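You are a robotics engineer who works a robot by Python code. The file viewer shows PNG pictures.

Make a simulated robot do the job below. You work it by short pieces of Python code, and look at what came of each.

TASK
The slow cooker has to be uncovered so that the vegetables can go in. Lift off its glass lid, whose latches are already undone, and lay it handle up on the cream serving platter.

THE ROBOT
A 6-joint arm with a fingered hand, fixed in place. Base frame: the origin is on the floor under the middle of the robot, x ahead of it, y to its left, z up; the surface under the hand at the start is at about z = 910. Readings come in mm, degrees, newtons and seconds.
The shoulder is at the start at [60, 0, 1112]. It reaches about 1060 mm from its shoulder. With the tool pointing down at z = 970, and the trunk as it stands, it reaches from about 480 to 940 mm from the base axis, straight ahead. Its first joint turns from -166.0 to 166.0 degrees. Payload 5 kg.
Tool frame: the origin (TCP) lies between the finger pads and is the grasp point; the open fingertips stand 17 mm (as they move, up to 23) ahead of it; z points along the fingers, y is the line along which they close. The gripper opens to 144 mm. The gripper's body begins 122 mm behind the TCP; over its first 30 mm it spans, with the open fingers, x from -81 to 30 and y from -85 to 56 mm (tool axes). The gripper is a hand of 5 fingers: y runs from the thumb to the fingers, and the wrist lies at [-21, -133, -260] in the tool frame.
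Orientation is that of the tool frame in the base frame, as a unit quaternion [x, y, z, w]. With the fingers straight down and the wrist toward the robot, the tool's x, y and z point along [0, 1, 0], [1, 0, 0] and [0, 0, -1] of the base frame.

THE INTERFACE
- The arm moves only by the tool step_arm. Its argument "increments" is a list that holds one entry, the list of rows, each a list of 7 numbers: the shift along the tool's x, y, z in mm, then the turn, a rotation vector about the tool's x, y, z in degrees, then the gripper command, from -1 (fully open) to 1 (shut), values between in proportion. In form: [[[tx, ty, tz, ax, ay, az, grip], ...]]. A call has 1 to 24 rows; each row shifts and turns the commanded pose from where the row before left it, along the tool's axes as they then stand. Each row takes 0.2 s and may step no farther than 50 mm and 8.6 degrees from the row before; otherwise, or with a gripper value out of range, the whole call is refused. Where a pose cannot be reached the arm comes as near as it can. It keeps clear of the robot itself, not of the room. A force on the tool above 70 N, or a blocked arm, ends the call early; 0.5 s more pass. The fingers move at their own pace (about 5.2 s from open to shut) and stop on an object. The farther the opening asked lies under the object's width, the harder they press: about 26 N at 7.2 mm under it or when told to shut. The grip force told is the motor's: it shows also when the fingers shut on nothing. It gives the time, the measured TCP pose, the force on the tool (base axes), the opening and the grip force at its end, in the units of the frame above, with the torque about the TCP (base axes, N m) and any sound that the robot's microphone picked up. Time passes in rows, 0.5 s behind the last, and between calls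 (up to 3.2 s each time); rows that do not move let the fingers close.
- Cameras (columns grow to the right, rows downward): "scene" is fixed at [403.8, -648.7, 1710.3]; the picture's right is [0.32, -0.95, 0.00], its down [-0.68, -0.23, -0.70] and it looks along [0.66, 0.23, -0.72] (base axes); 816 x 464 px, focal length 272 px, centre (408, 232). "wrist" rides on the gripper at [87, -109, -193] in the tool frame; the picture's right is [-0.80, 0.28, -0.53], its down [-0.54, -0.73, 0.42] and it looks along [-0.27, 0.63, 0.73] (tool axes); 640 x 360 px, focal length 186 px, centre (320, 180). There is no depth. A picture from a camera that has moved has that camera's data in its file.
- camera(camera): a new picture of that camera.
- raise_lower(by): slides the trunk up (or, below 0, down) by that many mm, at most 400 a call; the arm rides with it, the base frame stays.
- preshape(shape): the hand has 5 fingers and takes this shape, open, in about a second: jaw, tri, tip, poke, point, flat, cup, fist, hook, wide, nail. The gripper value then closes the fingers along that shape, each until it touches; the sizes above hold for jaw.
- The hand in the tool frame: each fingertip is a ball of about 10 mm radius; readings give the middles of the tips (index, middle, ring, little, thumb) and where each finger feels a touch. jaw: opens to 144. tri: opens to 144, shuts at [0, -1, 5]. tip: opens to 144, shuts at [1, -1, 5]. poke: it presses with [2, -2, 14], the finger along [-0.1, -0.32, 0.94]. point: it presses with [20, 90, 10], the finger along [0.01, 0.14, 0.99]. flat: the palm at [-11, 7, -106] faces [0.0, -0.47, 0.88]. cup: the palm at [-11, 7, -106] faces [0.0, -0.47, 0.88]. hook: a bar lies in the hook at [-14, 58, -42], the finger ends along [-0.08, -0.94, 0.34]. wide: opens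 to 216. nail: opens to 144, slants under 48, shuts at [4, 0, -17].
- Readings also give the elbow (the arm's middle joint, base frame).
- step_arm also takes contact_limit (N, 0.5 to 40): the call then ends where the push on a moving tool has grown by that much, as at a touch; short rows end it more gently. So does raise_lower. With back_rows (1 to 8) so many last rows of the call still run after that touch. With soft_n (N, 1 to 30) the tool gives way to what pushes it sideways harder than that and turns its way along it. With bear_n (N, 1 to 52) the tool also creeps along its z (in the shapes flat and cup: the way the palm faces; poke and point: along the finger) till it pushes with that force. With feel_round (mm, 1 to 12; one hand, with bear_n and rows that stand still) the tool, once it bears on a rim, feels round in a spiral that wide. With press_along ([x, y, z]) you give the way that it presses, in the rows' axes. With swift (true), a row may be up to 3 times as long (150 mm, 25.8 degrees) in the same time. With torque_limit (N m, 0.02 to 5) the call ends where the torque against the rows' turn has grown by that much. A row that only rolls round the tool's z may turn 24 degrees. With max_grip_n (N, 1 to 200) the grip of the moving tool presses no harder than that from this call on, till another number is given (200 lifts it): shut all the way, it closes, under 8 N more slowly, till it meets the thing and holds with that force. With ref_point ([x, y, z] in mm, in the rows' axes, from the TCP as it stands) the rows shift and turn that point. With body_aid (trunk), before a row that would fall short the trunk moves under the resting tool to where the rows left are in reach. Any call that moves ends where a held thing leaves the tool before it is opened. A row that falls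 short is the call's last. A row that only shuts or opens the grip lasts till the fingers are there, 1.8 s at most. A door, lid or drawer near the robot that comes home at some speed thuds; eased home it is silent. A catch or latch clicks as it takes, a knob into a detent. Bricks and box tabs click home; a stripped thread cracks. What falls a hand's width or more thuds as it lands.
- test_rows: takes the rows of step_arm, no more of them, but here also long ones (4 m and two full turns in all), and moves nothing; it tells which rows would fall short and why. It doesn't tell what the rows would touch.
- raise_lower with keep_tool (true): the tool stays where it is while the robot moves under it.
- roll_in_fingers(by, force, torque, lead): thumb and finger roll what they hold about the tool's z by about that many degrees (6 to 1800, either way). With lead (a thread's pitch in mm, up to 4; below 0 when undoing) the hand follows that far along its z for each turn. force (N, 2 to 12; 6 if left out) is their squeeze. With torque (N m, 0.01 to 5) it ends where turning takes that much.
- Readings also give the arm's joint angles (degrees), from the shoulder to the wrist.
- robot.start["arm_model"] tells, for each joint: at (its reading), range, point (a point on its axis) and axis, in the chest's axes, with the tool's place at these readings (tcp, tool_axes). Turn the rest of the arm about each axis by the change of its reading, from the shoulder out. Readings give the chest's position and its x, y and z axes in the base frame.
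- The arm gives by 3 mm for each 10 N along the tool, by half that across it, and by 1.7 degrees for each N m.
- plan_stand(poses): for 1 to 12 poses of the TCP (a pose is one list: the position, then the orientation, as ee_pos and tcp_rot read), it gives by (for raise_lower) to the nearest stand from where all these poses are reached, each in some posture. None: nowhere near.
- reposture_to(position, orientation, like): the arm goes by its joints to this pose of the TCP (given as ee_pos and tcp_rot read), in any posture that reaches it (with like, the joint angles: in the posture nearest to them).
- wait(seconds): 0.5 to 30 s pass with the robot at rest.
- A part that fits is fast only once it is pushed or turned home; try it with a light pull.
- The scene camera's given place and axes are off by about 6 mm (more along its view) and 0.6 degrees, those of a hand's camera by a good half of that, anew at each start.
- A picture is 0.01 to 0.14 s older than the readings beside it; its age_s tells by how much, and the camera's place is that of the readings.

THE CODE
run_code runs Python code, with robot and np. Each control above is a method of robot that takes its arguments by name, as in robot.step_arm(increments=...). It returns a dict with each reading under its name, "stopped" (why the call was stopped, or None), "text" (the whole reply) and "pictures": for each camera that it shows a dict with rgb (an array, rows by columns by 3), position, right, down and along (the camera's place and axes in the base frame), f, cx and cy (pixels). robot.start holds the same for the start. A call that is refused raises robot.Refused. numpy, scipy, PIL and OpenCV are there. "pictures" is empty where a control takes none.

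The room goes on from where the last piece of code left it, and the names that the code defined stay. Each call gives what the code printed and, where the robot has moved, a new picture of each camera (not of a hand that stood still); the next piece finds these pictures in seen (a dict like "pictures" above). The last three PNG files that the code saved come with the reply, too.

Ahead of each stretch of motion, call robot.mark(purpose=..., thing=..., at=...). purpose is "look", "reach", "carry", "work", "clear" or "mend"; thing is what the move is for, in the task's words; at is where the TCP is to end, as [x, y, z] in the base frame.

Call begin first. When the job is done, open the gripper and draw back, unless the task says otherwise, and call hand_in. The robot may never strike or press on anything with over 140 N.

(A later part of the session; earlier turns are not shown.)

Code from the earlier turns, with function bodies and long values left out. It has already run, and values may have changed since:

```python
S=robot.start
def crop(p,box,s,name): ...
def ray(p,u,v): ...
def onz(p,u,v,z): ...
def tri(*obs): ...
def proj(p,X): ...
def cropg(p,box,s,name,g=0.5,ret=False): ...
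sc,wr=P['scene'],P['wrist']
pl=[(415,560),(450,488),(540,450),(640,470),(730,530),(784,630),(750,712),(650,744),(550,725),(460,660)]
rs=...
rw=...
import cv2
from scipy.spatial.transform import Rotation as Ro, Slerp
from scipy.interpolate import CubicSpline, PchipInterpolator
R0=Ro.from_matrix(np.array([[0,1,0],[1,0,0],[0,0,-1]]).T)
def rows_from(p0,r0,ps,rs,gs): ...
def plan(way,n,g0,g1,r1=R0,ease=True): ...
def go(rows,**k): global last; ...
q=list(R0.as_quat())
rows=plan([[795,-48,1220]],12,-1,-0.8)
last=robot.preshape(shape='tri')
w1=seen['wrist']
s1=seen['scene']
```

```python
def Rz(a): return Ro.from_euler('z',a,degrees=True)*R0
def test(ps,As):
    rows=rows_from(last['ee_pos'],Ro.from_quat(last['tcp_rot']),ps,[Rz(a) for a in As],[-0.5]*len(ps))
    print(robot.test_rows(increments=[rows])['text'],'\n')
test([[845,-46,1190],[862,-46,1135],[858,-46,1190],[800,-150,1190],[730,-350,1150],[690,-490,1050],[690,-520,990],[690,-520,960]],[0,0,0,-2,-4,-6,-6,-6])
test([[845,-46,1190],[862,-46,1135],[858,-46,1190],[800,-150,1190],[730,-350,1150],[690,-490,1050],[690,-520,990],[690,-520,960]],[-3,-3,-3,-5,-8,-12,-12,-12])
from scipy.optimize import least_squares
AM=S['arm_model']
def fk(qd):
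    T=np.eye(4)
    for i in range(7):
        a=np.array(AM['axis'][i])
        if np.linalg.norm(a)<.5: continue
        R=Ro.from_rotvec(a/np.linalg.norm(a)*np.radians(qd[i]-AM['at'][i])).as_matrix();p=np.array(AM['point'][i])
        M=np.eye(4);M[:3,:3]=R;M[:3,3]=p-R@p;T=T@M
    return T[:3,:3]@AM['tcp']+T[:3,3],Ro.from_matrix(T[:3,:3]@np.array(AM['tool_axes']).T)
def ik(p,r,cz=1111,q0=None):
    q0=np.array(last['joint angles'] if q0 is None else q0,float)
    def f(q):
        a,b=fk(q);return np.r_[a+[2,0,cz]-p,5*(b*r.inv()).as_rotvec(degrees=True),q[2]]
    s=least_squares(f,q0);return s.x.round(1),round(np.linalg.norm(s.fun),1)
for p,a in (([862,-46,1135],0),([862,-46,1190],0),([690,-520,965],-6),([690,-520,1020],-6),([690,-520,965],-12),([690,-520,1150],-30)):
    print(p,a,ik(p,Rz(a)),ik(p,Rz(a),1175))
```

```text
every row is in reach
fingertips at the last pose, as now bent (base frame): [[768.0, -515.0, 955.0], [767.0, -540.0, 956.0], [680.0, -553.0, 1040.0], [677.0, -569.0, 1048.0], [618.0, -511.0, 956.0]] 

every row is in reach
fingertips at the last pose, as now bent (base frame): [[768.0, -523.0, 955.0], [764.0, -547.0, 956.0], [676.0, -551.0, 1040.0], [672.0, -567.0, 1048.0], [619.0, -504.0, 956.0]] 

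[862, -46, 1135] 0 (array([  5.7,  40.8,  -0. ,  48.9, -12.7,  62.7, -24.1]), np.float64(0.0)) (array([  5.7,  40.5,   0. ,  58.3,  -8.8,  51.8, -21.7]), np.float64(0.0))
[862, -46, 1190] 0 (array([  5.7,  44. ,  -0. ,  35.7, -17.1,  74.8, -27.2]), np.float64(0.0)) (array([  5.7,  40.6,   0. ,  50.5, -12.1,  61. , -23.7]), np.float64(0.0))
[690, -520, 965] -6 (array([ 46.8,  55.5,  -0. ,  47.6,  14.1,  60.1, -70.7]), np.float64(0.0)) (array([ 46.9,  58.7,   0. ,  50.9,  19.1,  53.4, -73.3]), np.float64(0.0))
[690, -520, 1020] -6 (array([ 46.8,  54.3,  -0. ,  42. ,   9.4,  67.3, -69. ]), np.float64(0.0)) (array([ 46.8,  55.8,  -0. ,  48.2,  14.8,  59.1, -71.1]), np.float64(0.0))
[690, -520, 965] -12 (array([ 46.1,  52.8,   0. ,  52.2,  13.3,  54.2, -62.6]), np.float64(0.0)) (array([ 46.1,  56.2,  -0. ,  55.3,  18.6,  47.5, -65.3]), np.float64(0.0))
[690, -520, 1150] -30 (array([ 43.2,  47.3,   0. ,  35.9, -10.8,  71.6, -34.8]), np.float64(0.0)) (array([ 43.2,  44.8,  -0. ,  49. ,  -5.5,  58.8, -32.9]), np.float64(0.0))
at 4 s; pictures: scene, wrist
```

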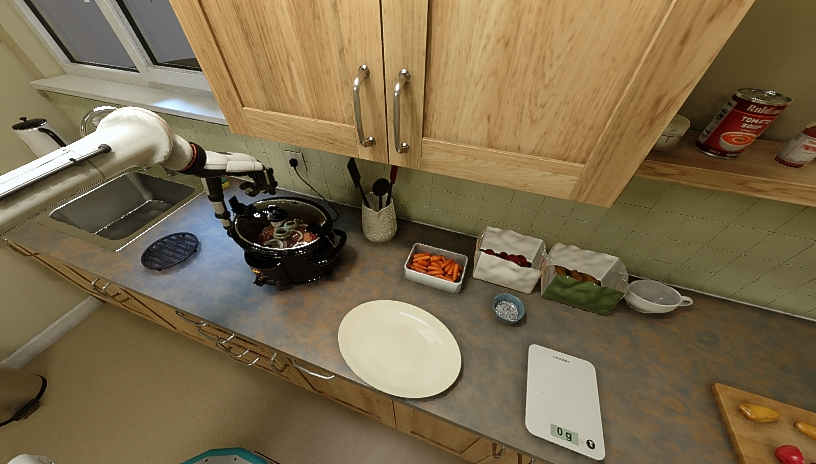

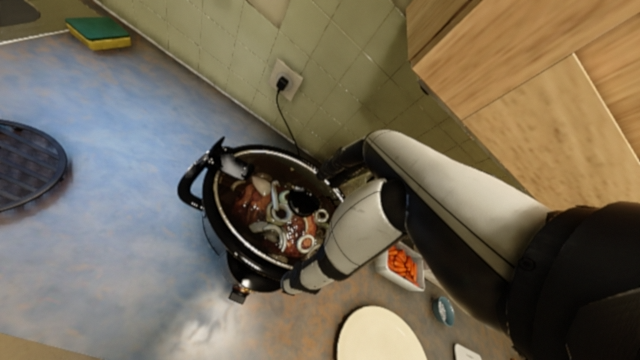

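```python
r1=[(285,320),(272,400),(285,490),(330,590),(400,685),(480,765),(570,822),(660,862),(720,882),(400,212),(460,190),(540,186),(630,200),(720,228),(800,268),(860,305)]
for z in (1080,1085,1090,1095,1100,1105):
    a=np.array([onz(w1,170+u/6,120+v/6,z)[:2] for u,v in r1],np.float32)
    b=np.array([onz(wr,230+u/7,100+v/7,z)[:2] for u,v in rw],np.float32)
    np.set_printoptions(suppress=True)
    print(z,np.round(np.hstack(cv2.fitEllipse(a)),1),np.round(np.hstack(cv2.fitEllipse(b)),1))
print('vent',tri((w1,170+733/6,120+294/6),(wr,295+312/18,125+185/18)))
print('latch',tri((w1,170+323/6,120+102/6),(wr,230+328/7,100+72/7)))
print('knob',tri((w1,275+530/18,178+390/18),(wr,295+495/18,125+450/18)))
print('knob',tri((w1,275+530/18,178+390/18),(sc,250+500/18,190+390/18)))
print('corner',tri((w1,412,67),(wr,375,72)))
print('plug',tri((w1,282,83),(wr,302,80)))
from PIL import ImageDraw
im=cropg(s1,(200,150,310,250),10,None,.6);d=ImageDraw.Draw(im)
Rl=Ro.from_quat(last['tcp_rot'])
for t in last['fingertips']:
    X=Rl.apply(t)+last['ee_pos'];u,v=(proj(s1,X)-[200,150])*10;r=10*272/((X-s1['position'])@s1['along'])*10
    d.ellipse([u-r,v-r,u+r,v+r],outline='red')
im.save('a.png')
im=cropg(w1,(260,150,370,310),7,None,.6);d=ImageDraw.Draw(im)
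for t in last['fingertips']:
    X=Rl.apply(t)+last['ee_pos'];u,v=(proj(w1,X)-[260,150])*7;r=10*186.5/((X-w1['position'])@w1['along'])*7
    d.ellipse([u-r,v-r,u+r,v+r],outline='red')
im.save('b.png')
ims=[np.asarray(robot.camera(camera='wrist')['pictures']['wrist']['rgb'],float) for i in range(8)]
w1a=dict(w1);w1a['rgb']=np.mean(ims,0)
cropg(w1a,(275,178,335,228),18,'c.png',.35)
```

```text
1080 [869.2 -49.6 219.5 310.7   0.2] [874.8 -54.1 222.4 316.8   0.8]
1085 [866.5 -48.2 216.2 306.    0.2] [869.7 -52.8 219.8 313.1   0.8]
1090 [863.7 -46.8 212.9 301.4   0.2] [864.7 -51.5 217.2 309.4   0.8]
1095 [860.9 -45.5 209.6 296.7   0.2] [859.6 -50.2 214.6 305.6   0.8]
1100 [858.1 -44.1 206.3 292.    0.2] [854.5 -48.8 211.9 301.9   0.8]
1105 [855.3 -42.8 203.  287.3   0.2] [849.4 -47.5 209.3 298.1   0.8]
vent (array([ 931.1,   -5.5, 1100.7]), [np.float64(0.5), np.float64(0.5)])
latch (array([ 875. ,  120.3, 1142.5]), [np.float64(0.2), np.float64(0.2)])
knob (array([ 859.2,  -46.3, 1138.2]), [np.float64(1.2), np.float64(1.2)])
knob (array([ 873.3,  -49.4, 1132.5]), [np.float64(9.1), np.float64(9.1)])
corner (array([ 883.7,  -14.3, 1375.8]), [np.float64(0.5), np.float64(0.5)])
plug (array([1152.7,  129.8, 1103.6]), [np.float64(0.9), np.float64(0.9)])
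at 4 s; pictures: a.png, b.png, c.png
```

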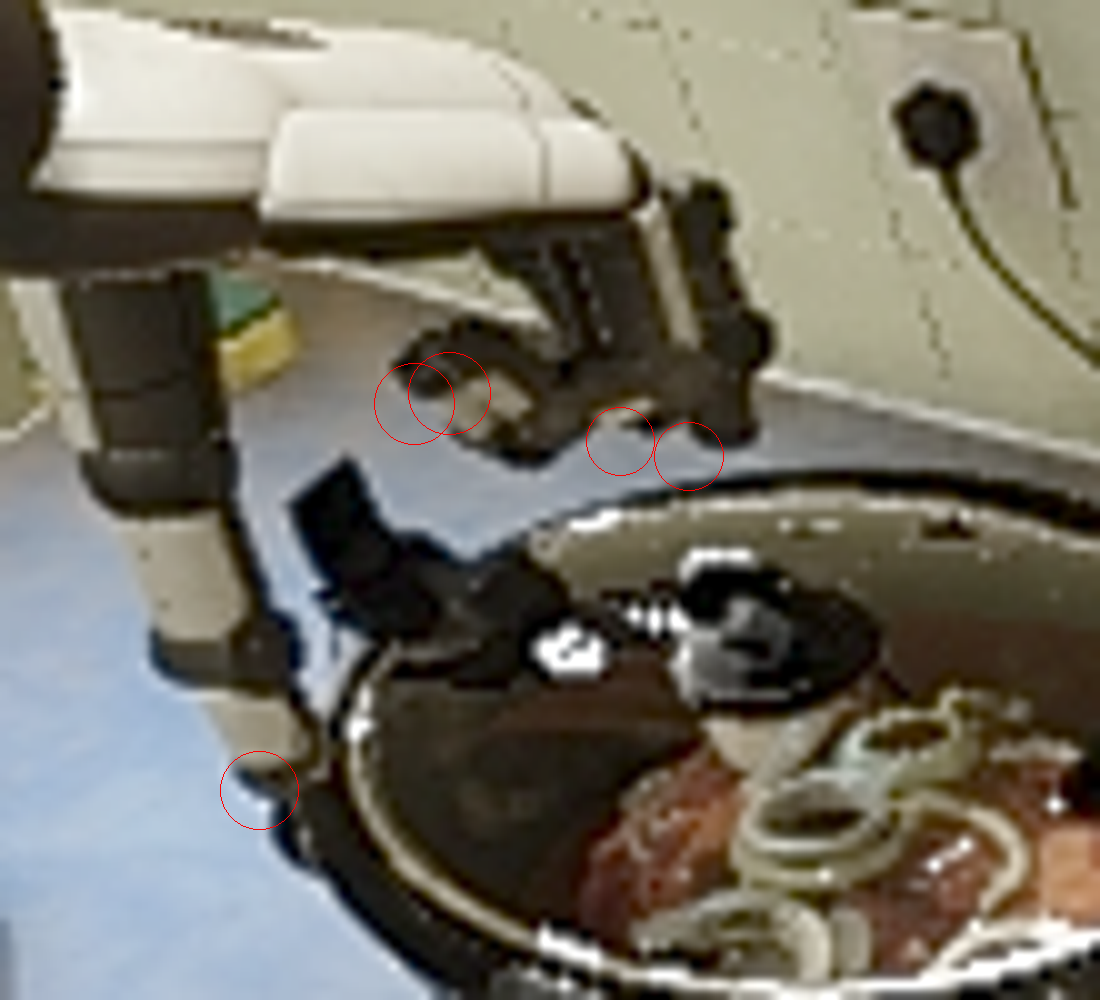

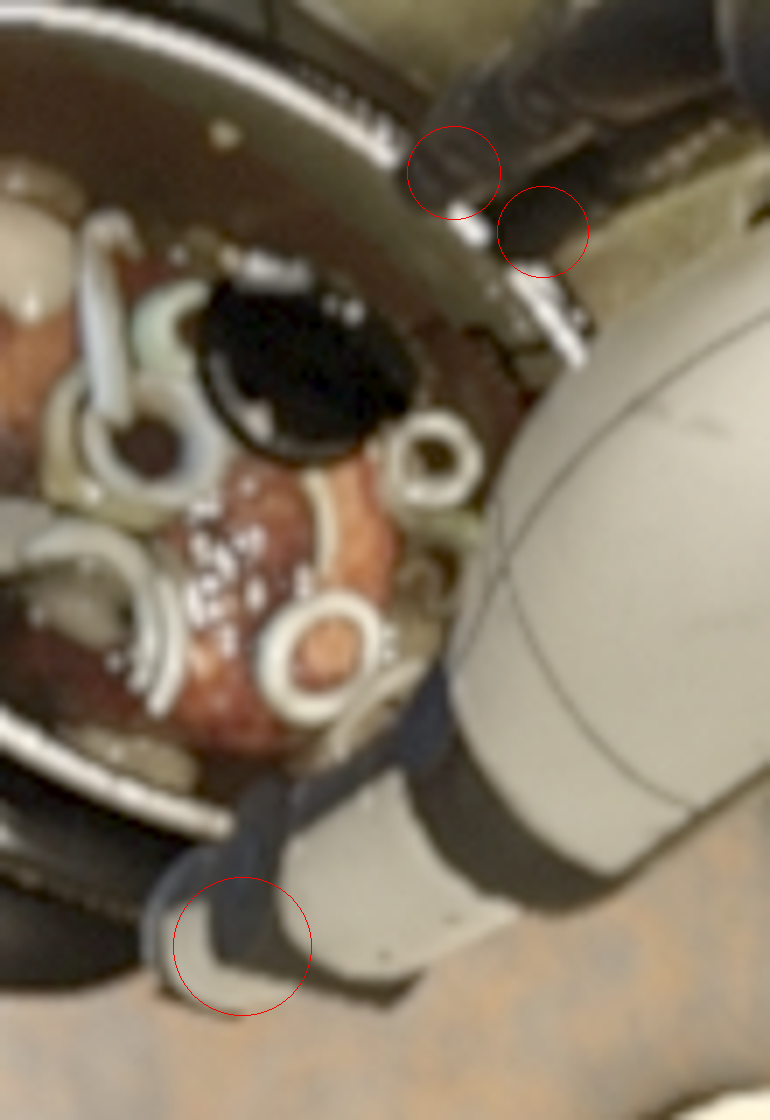

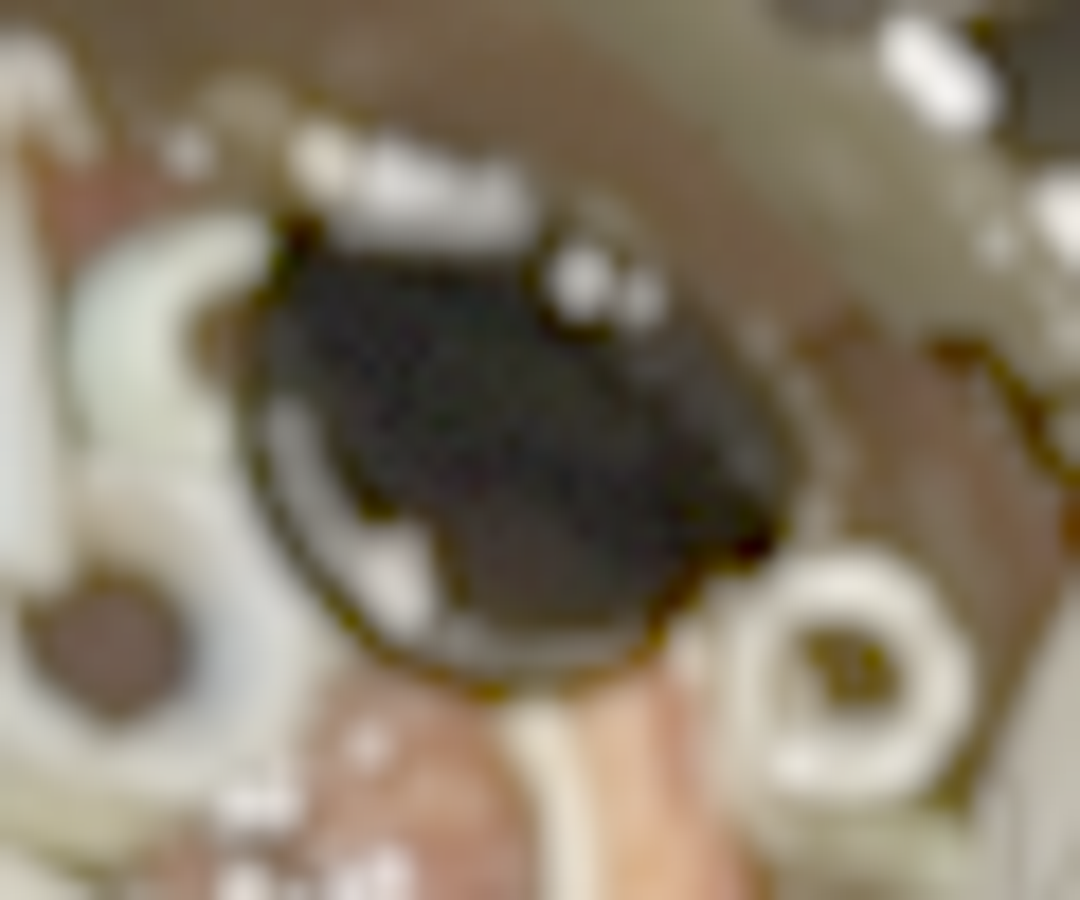

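```python
def adj(p,dp,dr,Rt=None):
    dp=np.array(dp);dr=np.array(dr)
    if Rt is not None: dp=Rt.apply(dp);dr=Rt.apply(dr)
    R=Ro.from_rotvec(dr,degrees=True);o=dict(p);o['position']=p['position']+dp
    for k in('right','down','along'):o[k]=R.apply(p[k])
    return o
feat=[
 {'sc':(232,132.5),'wr':(375,72),'w1':(412,67)},
 {'sc':(170+740/6,130+195/6),'wr':(302,80.5),'w1':(282.5,83)},
 {'sc':(330+285/7,50+645/7),'wr':(480+175/7,110+410/7)},
 {'sc':(330+525/7,50+683/7),'wr':(480+282/7,110+522/7)},
 {'sc':(330+242/7,50+150/7),'wr':(480+765/7,110+188/7)},
 {'sc':(330+525/7,50+182/7),'wr':(480+868/7,110+345/7)},
 {'wr':(295+312/18,125+185/18),'w1':(170+733/6,120+294/6)},
 {'sc':(210+175/7,175+143/7),'wr':(230+330/7,100+70/7),'w1':(170+325/6,120+100/6)},
 {'sc':(210+322/7,175+672/7),'wr':(230+402/7,100+720/7)},
]
rims={'sc':[(210+u/7,175+v/7) for u,v in rs],'wr':[(230+u/7,100+v/7) for u,v in rw],'w1':[(170+u/6,120+v/6) for u,v in r1]}
raw={'sc':sc,'wr':wr,'w1':w1}
def cams(x): return {k:(adj(v,x[0:3],x[3:6]) if k=='sc' else adj(v,x[6:9],x[9:12],R0)) for k,v in raw.items()}
def res(x):
    C=cams(x);r=[x[0:3]/4.5,x[3:6]/.4,x[6:9]/2.5,x[9:12]/.25]
    cx,cy,z,a,b,th=x[12:18]
    for k,pts in rims.items():
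        X=np.array([onz(C[k],u,v,z)[:2] for u,v in pts])-[cx,cy]
        c,s=np.cos(np.radians(th)),np.sin(np.radians(th));X=X@np.array([[c,-s],[s,c]])
        e=np.hypot(X[:,0]/a,X[:,1]/b);r.append((e-1)*np.linalg.norm(X,axis=1)/(3 if k in('sc','wr') else 1.5))
    for i,f in enumerate(feat):
        for k,uv in f.items(): r.append((proj(C[k],x[18+3*i:21+3*i])-uv)/.7)
    return np.concatenate(r)
def ba():
    x0=np.r_[np.zeros(12),862,-47,1092,106,152,0,np.concatenate([tri(*[(raw[k],*uv) for k,uv in f.items()])[0] for f in feat])]
    s=least_squares(res,x0,loss='soft_l1');sd=np.sqrt(np.diag(np.linalg.inv(s.jac.T@s.jac)))
    print(s.x[:18].round(2),sd[12:18].round(1),s.cost);print(s.x[18:].reshape(-1,3).round());return s.x
xb=ba();C=cams(xb)
print('base ctr',tri((C['sc'],250+495/18,190+450/18),(C['w1'],275+484/18,178+434/18)))
for z in (915,925,935):
    a=np.array([onz(C['sc'],200+u/3,150+v/3,z)[:2] for u,v in pl],np.float32);print(z,np.round(np.hstack(cv2.fitEllipse(a)),1))
print('trivet',tri((C['sc'],170,251),(C['wr'],131,127)))
cropg(wr,(330,235,430,330),9,'a.png',1)
cropg(w1a,(325,290,440,360),9,'b.png',1)
cropg(s1,(300,200,360,270),15,'c.png',.45)
```

```text
[   0.6     0.71  -10.91   -0.09    0.23    0.57   -0.22   -0.18   -1.5
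    0.21   -0.03   -0.08  863.25  -50.79 1089.29  107.09  155.17   -0.01] [2.9 2.9 4.3 0.8 1.4 0.8] 8.33914081687947
[[ 875.  -12. 1378.]
 [1183.  134. 1083.]
 [ 872. -401. 1424.]
 [ 874. -476. 1424.]
 [ 875. -402. 1553.]
 [ 875. -477. 1552.]
 [ 932.   -6. 1098.]
 [ 878.  121. 1139.]
 [ 711.  -49. 1020.]]
base ctr (array([ 864.2,  -49.1, 1117.8]), [np.float64(0.3), np.float64(0.3)])
915 [ 687.  -517.2  250.8  367.5  174.3]
925 [ 683.4 -518.9  247.6  362.8  174.3]
935 [ 679.8 -520.5  244.4  358.1  174.3]
trivet (array([725.1, 417.4, 909.1]), [np.float64(2.3), np.float64(2.3)])
at 4 s; pictures: a.png, b.png, c.png
```

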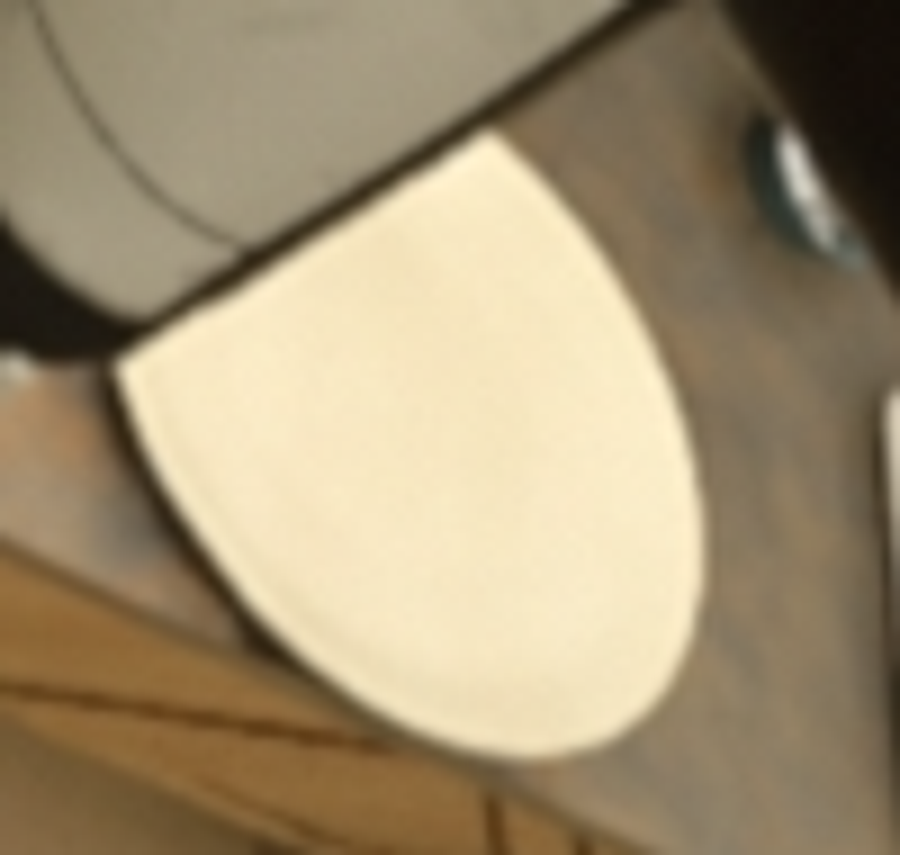

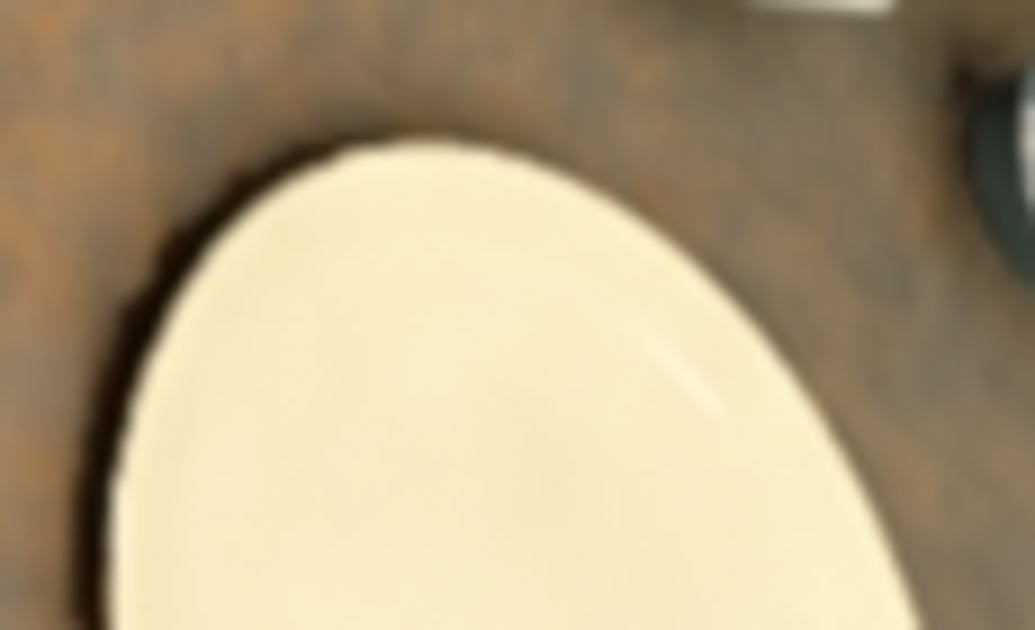

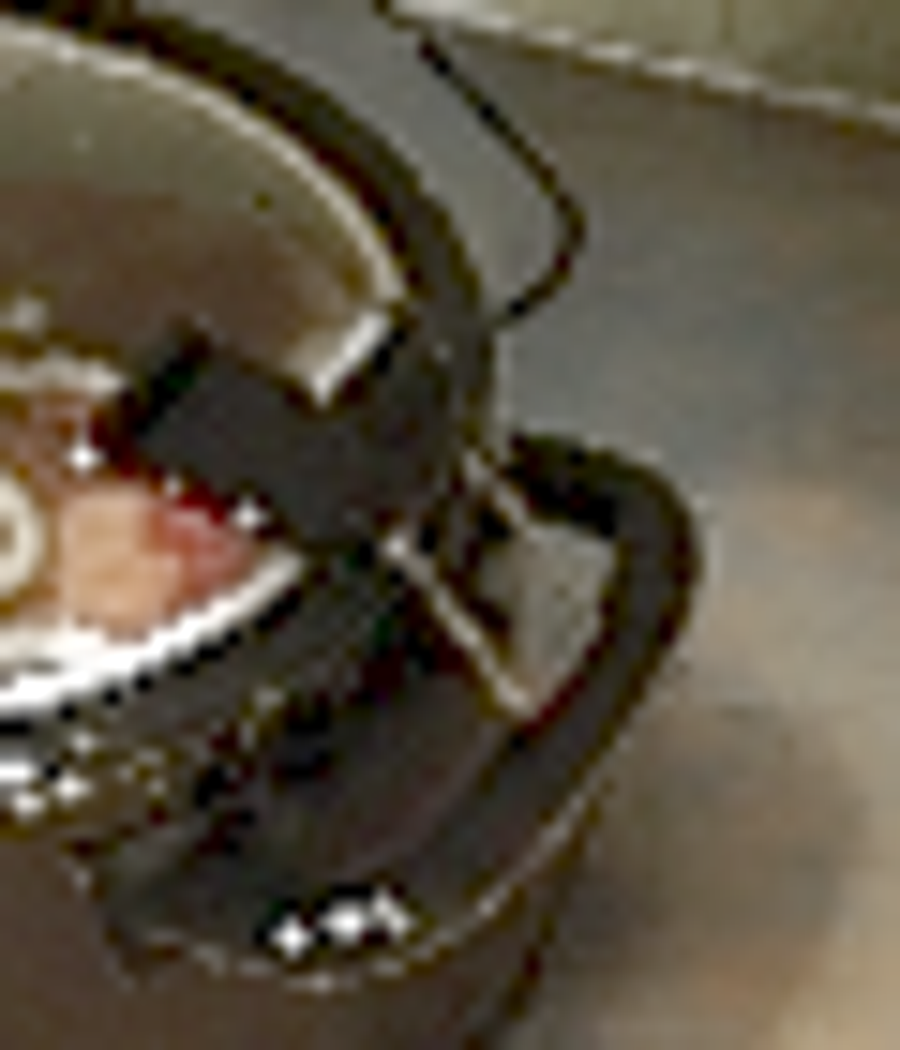

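```python
robot.mark(purpose='reach',thing='glass lid handle',at=[864,-49,1138])
go(plan([[845,-49,1192],[864,-49,1166]],9,-0.8,0.0))
```

```text
time_s: 6.7
ee_pos: [865.2, -47.9, 1165.9]
tcp_rot: [0.707, 0.707, -0.001, -0.001]
ft_force: [0.1, -0.4, -0.2]
moment: [0.02, 0.01, -0.04]
grip_width: 74.2
gripper_force: 1.6
shape: tri
fingertips: [[12.1, 46.4, 6.0], [-12.9, 46.7, 4.6], [-34.8, -9.3, -79.3], [-52.3, -10.8, -88.2], [0.7, -47.0, 4.2]]
joint angles: [5.9, 43.1, 0.0, 40.2, -15.4, 70.4, -26.2]
elbow: [326.9, -27.4, 1343.9]
joints allow a turn about the tool's z of: [40.0, -20.0]
trunk travel left (down, up): [-521.0, 69.0]
chest position: [2.6, -0.6, 1111.1]
chest axes: [[1.0, 0.0, -0.0018], [0.0, 1.0, -0.0002], [0.0018, 0.0002, 1.0]]
at 7 s; pictures: scene, wrist
```

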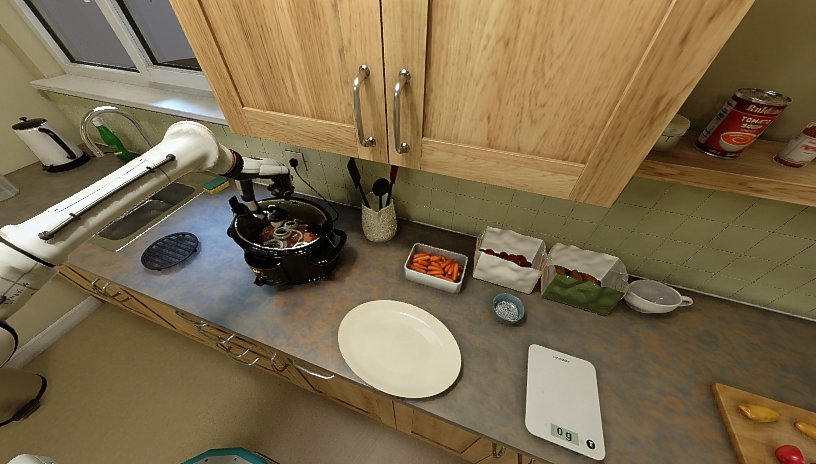

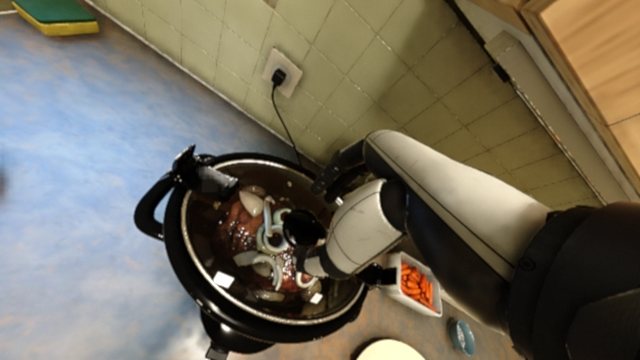

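```python
w2=dict(seen['wrist']);s2=seen['scene']
w2['rgb']=np.mean([np.asarray(robot.camera(camera='wrist')['pictures']['wrist']['rgb'],float) for i in range(8)],0)
raw['w2']=w2;C=cams(xb)
def over(k,box,s,name,curves,g=.4,p=None):
    p=p or C[k];im=cropg(p,box,s,None,g);d=ImageDraw.Draw(im)
    for X,col in curves:
        uv=(proj(p,X)-box[:2])*s;d.line([tuple(a) for a in uv],fill=col)
    if name: im.save(name)
    return im
tt=np.linspace(0,2*np.pi,80)
def ell(cx,cy,z,a,b,th=0):
    X=np.c_[a*np.cos(tt),b*np.sin(tt),0*tt];return Ro.from_euler('z',th,degrees=True).apply(X)+[cx,cy,z]
cv=[(ell(864,-49,1118,29,29),'red'),(ell(863.2,-50.8,1089.3,107,155),'cyan')]
cropg(w2,(270,195,340,260),15,'a.png',.35)
over('w2',(125,135,405,355),4,'b.png',cv,.5)
cropg(s2,(225,160,345,260),9,'c.png',.5)
```

```text
at 7 s; pictures: a.png, b.png, c.png
```

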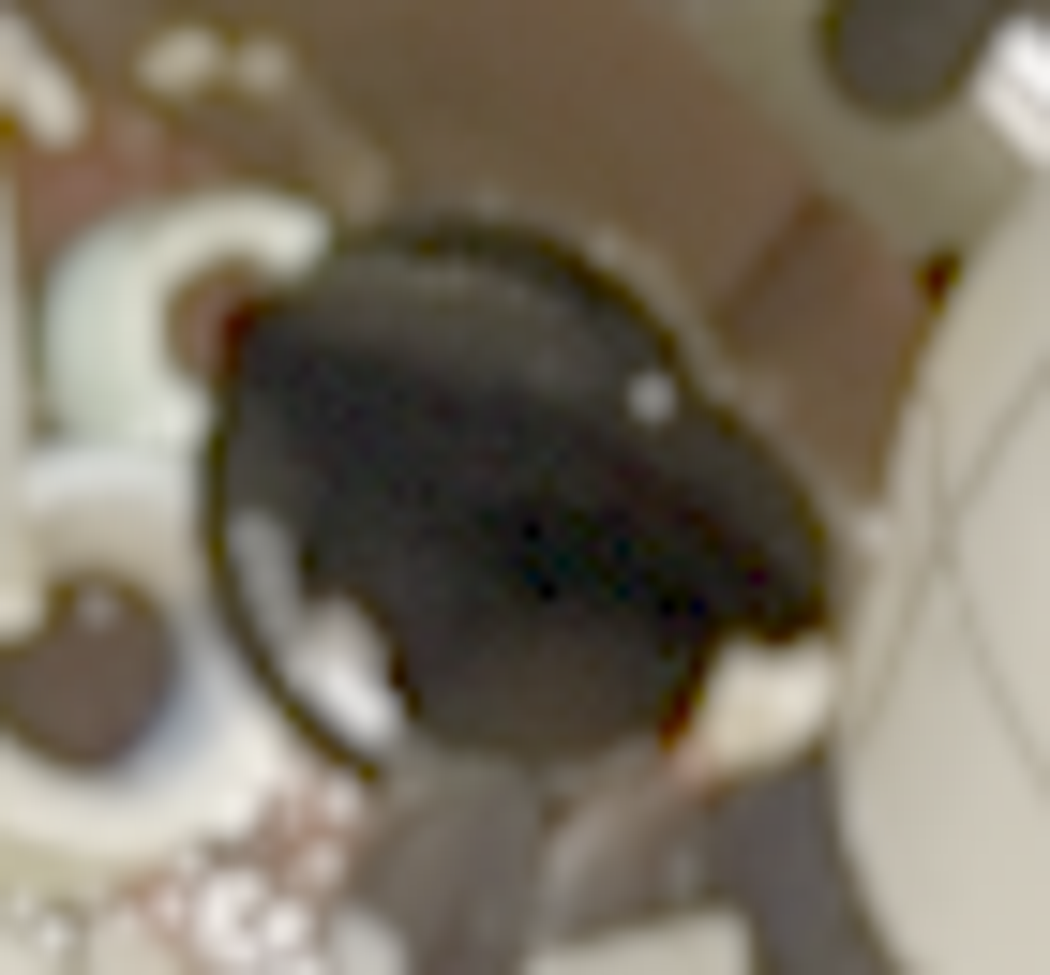

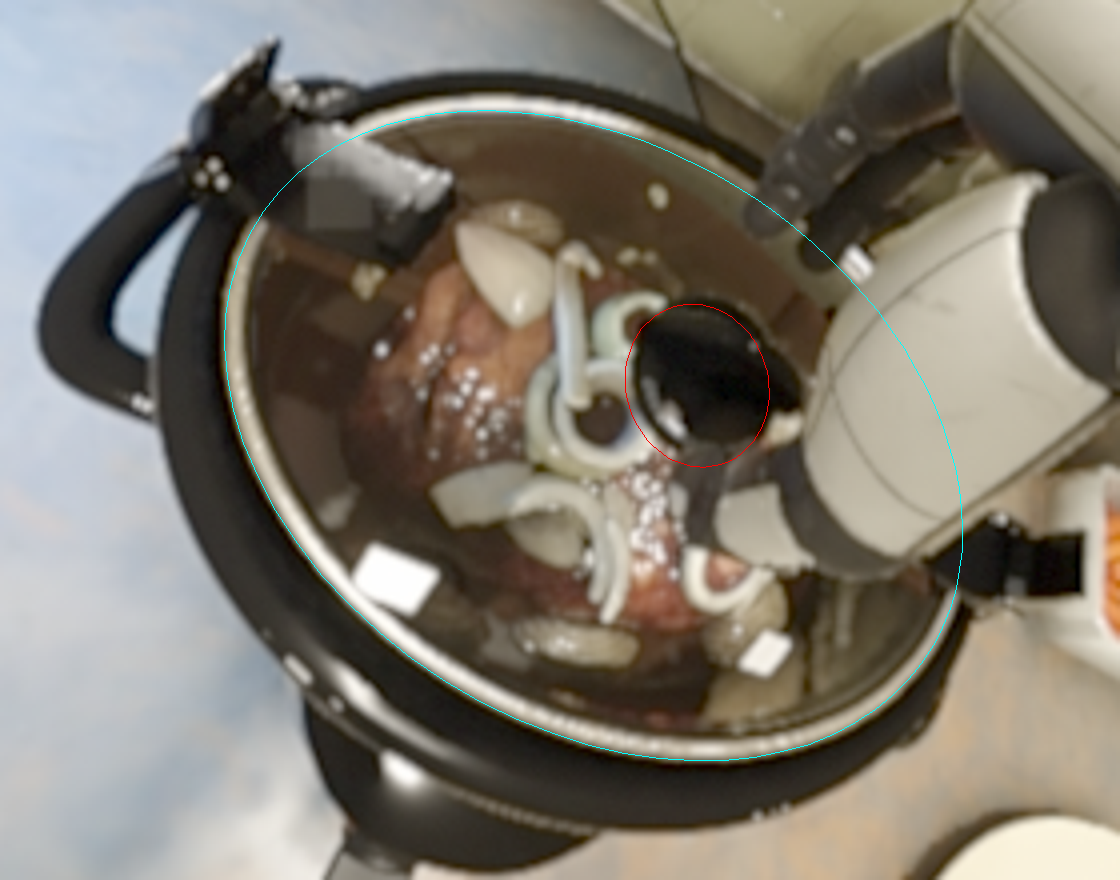

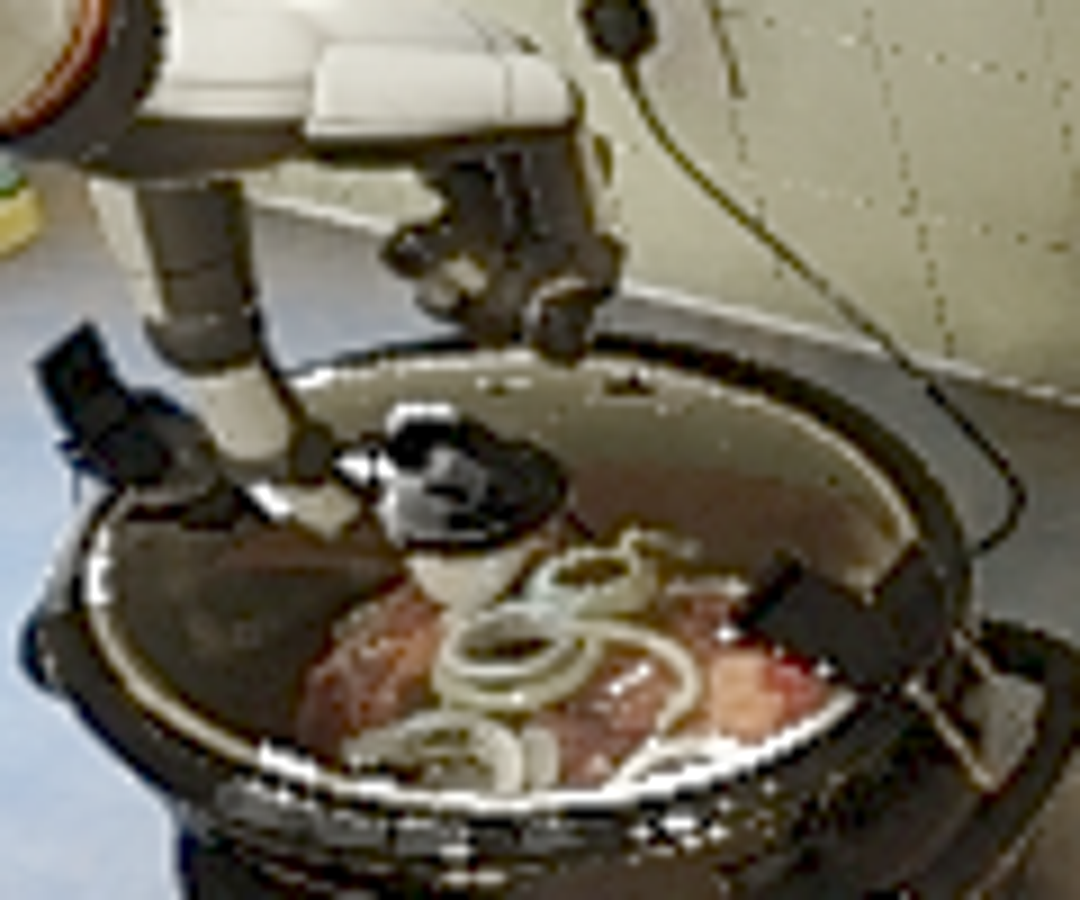

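```python
r2=[(252,240),(235,310),(240,400),(270,485),(325,565),(400,640),(490,700),(580,735),(680,751),(770,742),(850,712),(910,662),(945,600),(370,126),(430,107),(510,102),(590,112),(660,135),(720,162)]
rims['w2']=[(125+u/4,135+v/4) for u,v in r2]
feat[6]['w2']=(125+658/4,135+196/4);feat[7]['w2']=(125+279/4,135+37/4);feat[1]['w2']=(279,76.5)
xb=ba();C=cams(xb)
base={'w2':[(270+u/15,195+v/15) for u,v in[(205,440),(200,530),(235,640),(300,730),(365,780),(370,225),(460,212),(560,242),(640,305),(700,690)]],
'w1':[(275+u/18,178+v/18) for u,v in[(235,390),(255,500),(320,600),(410,675),(520,700),(620,675),(690,610)]],
'sc':[(250+u/18,190+v/18) for u,v in[(680,420),(640,500),(550,555),(450,572),(360,550),(620,350)]]}
def rb(x): return np.concatenate([[np.linalg.norm(onz(C[k],u,v,x[2])[:2]-x[:2])-x[3] for u,v in p] for k,p in base.items()])
s=least_squares(rb,[864,-49,1118,28]);print(s.x,s.fun.round(1))
print('right end',tri((C['w2'],270+805/15,195+600/15),(C['w1'],275+785/18,178+520/18),(C['wr'],295+630/18,125+540/18)))
print('left end',tri((C['w2'],270+260/15,195+320/15),(C['w1'],275+300/18,178+210/18),(C['wr'],295+350/18,125+350/18)))
def onx(p,u,v,x):
    o,d=ray(p,u,v);return (o+d*(x-o[0])/d[0]).round(1)
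print(onx(C['w2'],270+815/15,195+590/15,s.x[0]),onx(C['w2'],270+260/15,195+300/15,s.x[0]))
cx,cy=s.x[:2]
cv=[(ell(cx,cy,s.x[2],s.x[3],s.x[3]),'red'),(ell(cx,cy,1132,11,32),'cyan'),(ell(cx,cy,1145,11,32),'yellow')]
over('w2',(270,195,340,260),12,'a.png',cv,.35)
over('w1',(275,178,335,228),14,'b.png',cv,.35)
over('sc',(250,190,310,240),14,'c.png',cv,.45)
```

```text
[  -0.36   -0.27   -9.78   -0.18    0.07    0.43    0.08    0.11   -1.46
    0.01    0.     -0.14  868.68  -49.46 1086.19  109.43  154.99    0.05] [2.7 2.7 3.6 0.9 1.1 0.8] 25.85079777936242
[[ 878.  -12. 1379.]
 [1192.  136. 1082.]
 [ 875. -403. 1425.]
 [ 877. -477. 1424.]
 [ 878. -403. 1554.]
 [ 878. -478. 1554.]
 [ 937.   -6. 1097.]
 [ 885.  123. 1136.]
 [ 715.  -49. 1018.]]
[ 869.9126509   -50.52069038 1115.24583935   29.83382625] [-1.2 -1.  -1.3 -1.5 -1.4 -0.1  0.4  0.5  0.5  0.2  1.   1.4  1.2  1.6
  0.8 -0.  -0.9 -0.8 -0.4  0.4  0.2  0.3 -0. ]
right end (array([ 867.9,  -77.2, 1134.5]), [np.float64(1.8), np.float64(1.8), np.float64(1.0)])
left end (array([ 867.6,  -18.2, 1131.7]), [np.float64(0.4), np.float64(0.9), np.float64(0.5)])
[ 869.9  -77.8 1137.1] [ 869.9  -18.2 1130.4]
at 7 s; pictures: a.png, b.png, c.png
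```

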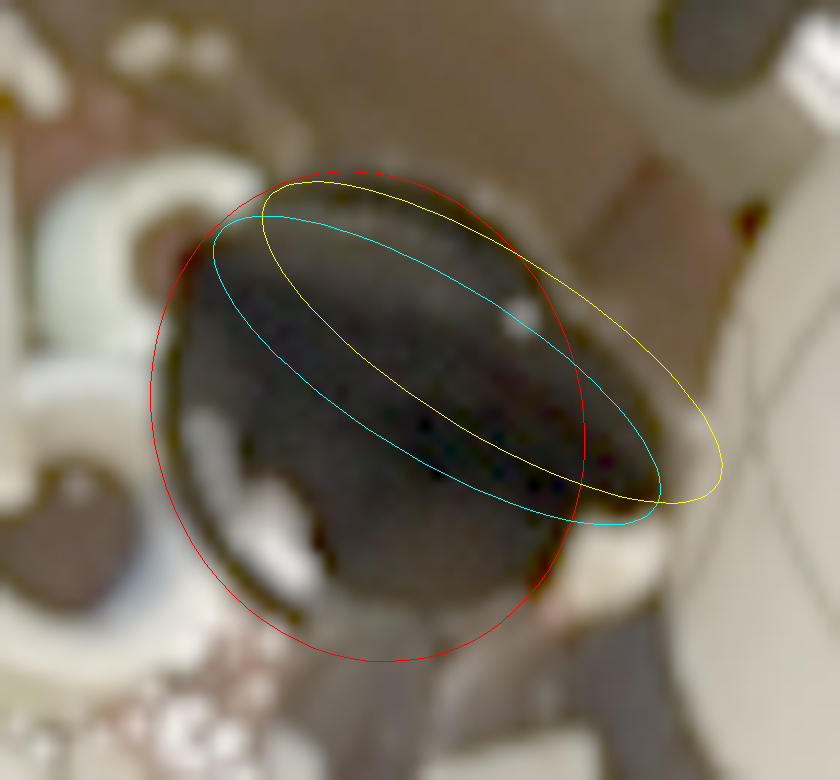

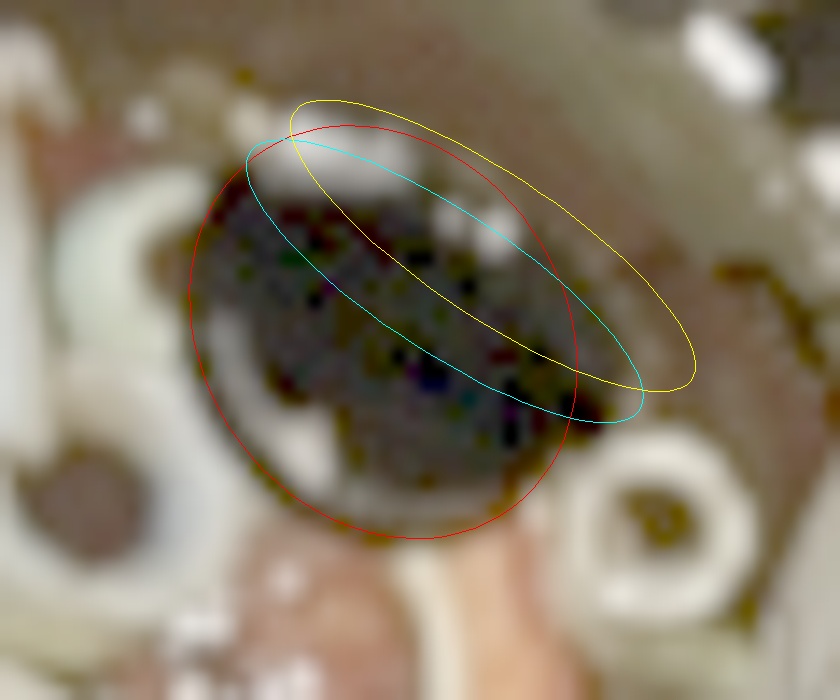

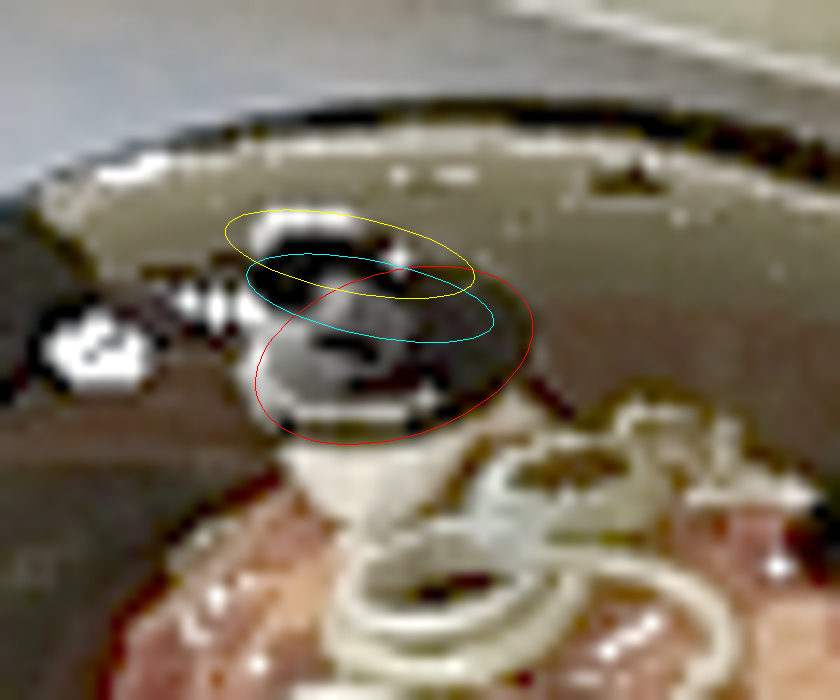

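```python
robot.mark(purpose='reach',thing='glass lid handle',at=[868,-49,1132])
go(plan([[867,-49.3,1150],[867.3,-49.3,1132]],7,0.1,0.42,ease=False),contact_limit=3,max_grip_n=200)
w3=robot.camera(camera='wrist')['pictures']['wrist'];s3=robot.camera(camera='scene')['pictures']['scene']
cropg(w3,(270,170,370,280),9,'a.png',.45);cropg(s3,(235,170,325,250),11,'b.png',.5)
```

```text
time_s: 8.5
ee_pos: [865.6, -51.1, 1145.2]
tcp_rot: [0.707, 0.708, -0.001, -0.001]
ft_force: [-4.6, -0.6, 4.6]
moment: [0.0, 0.08, 0.01]
grip_width: 38.1
gripper_force: 13.7
shape: tri
fingertips: [[10.9, 21.9, 3.2], [-11.4, 23.3, 2.5], [-34.9, -9.9, -84.5], [-51.3, -10.7, -92.8], [1.0, -14.9, -0.6]]
touch: [-, -, -, -, [3.6, -12.1, 7.4]]
joint angles: [6.1, 42.5, 0.0, 44.3, -13.7, 66.4, -25.4]
elbow: [328.9, -30.0, 1345.2]
joints allow a turn about the tool's z of: [50.0, -20.0]
trunk travel left (down, up): [-521.0, 69.0]
chest position: [1.7, -0.6, 1111.1]
chest axes: [[1.0, -0.0001, -0.0011], [0.0001, 1.0, -0.0002], [0.0011, 0.0002, 1.0]]
stopped in row 7: the force on the tool changed by as much as was asked; the commanded pose now lies on the row's line, as far along as the tool got
at 9 s; pictures: scene, wrist, a.png, b.png
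```

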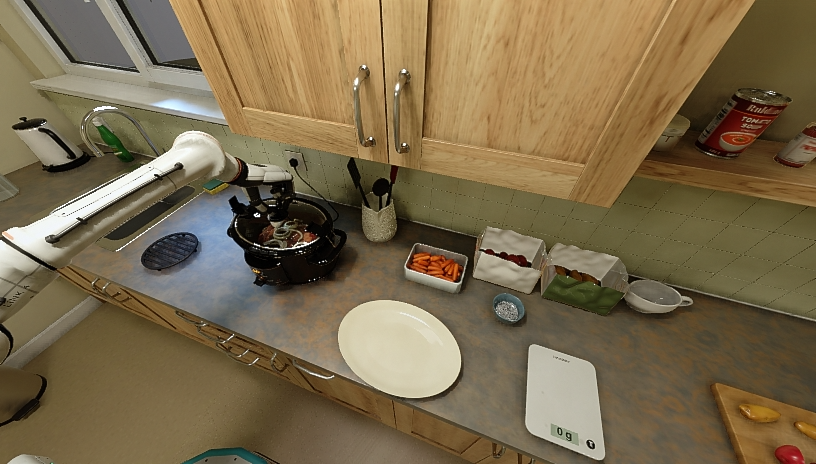

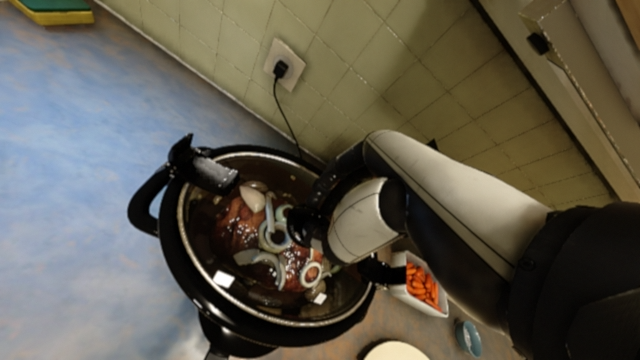

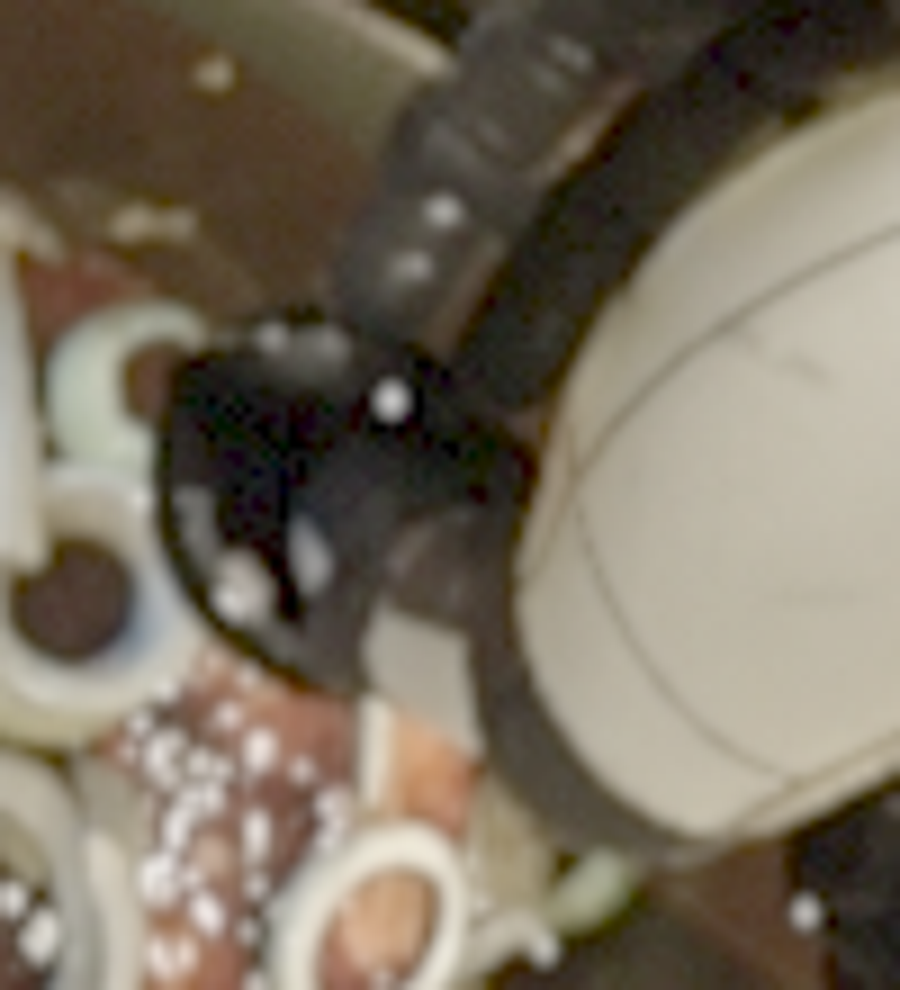

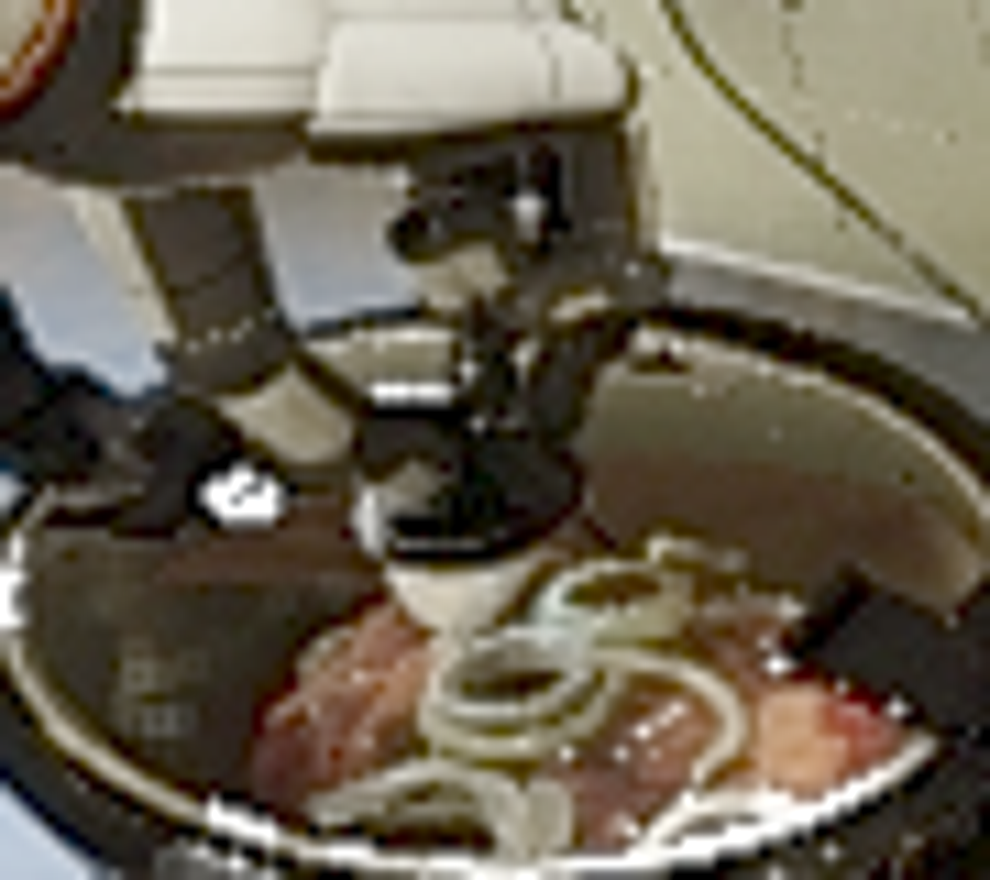

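```python
last=robot.wait(seconds=0.5);print(last['text'])
w3=robot.camera(camera='wrist')['pictures']['wrist'];s3=robot.camera(camera='scene')['pictures']['scene']
cropg(w3,(270,170,370,280),9,'a.png',.45);cropg(s3,(235,170,325,250),11,'b.png',.5)
```

```text
time_s: 9.2
ee_pos: [866.8, -51.2, 1144.1]
tcp_rot: [0.707, 0.708, -0.001, 0.0]
ft_force: [-0.2, -0.3, -0.3]
mean force: [0.31, -0.04, 1.54]
moment: [0.0, 0.0, -0.02]
grip_width: 45.0
gripper_force: 0.0
shape: tri
fingertips: [[11.7, 30.7, 4.7], [-12.3, 29.9, 5.0], [-34.7, -9.5, -78.9], [-51.4, -10.7, -89.1], [-0.3, -37.9, 4.8]]
joint angles: [6.1, 42.4, 0.0, 44.6, -13.6, 65.9, -25.3]
elbow: [327.3, -28.9, 1347.0]
trunk travel left (down, up): [-521.0, 69.0]
chest position: [2.6, -0.6, 1111.0]
chest axes: [[1.0, 0.0, -0.0018], [0.0, 1.0, -0.0002], [0.0018, 0.0002, 1.0]]
at 9 s; pictures: scene, wrist, a.png, b.png
```

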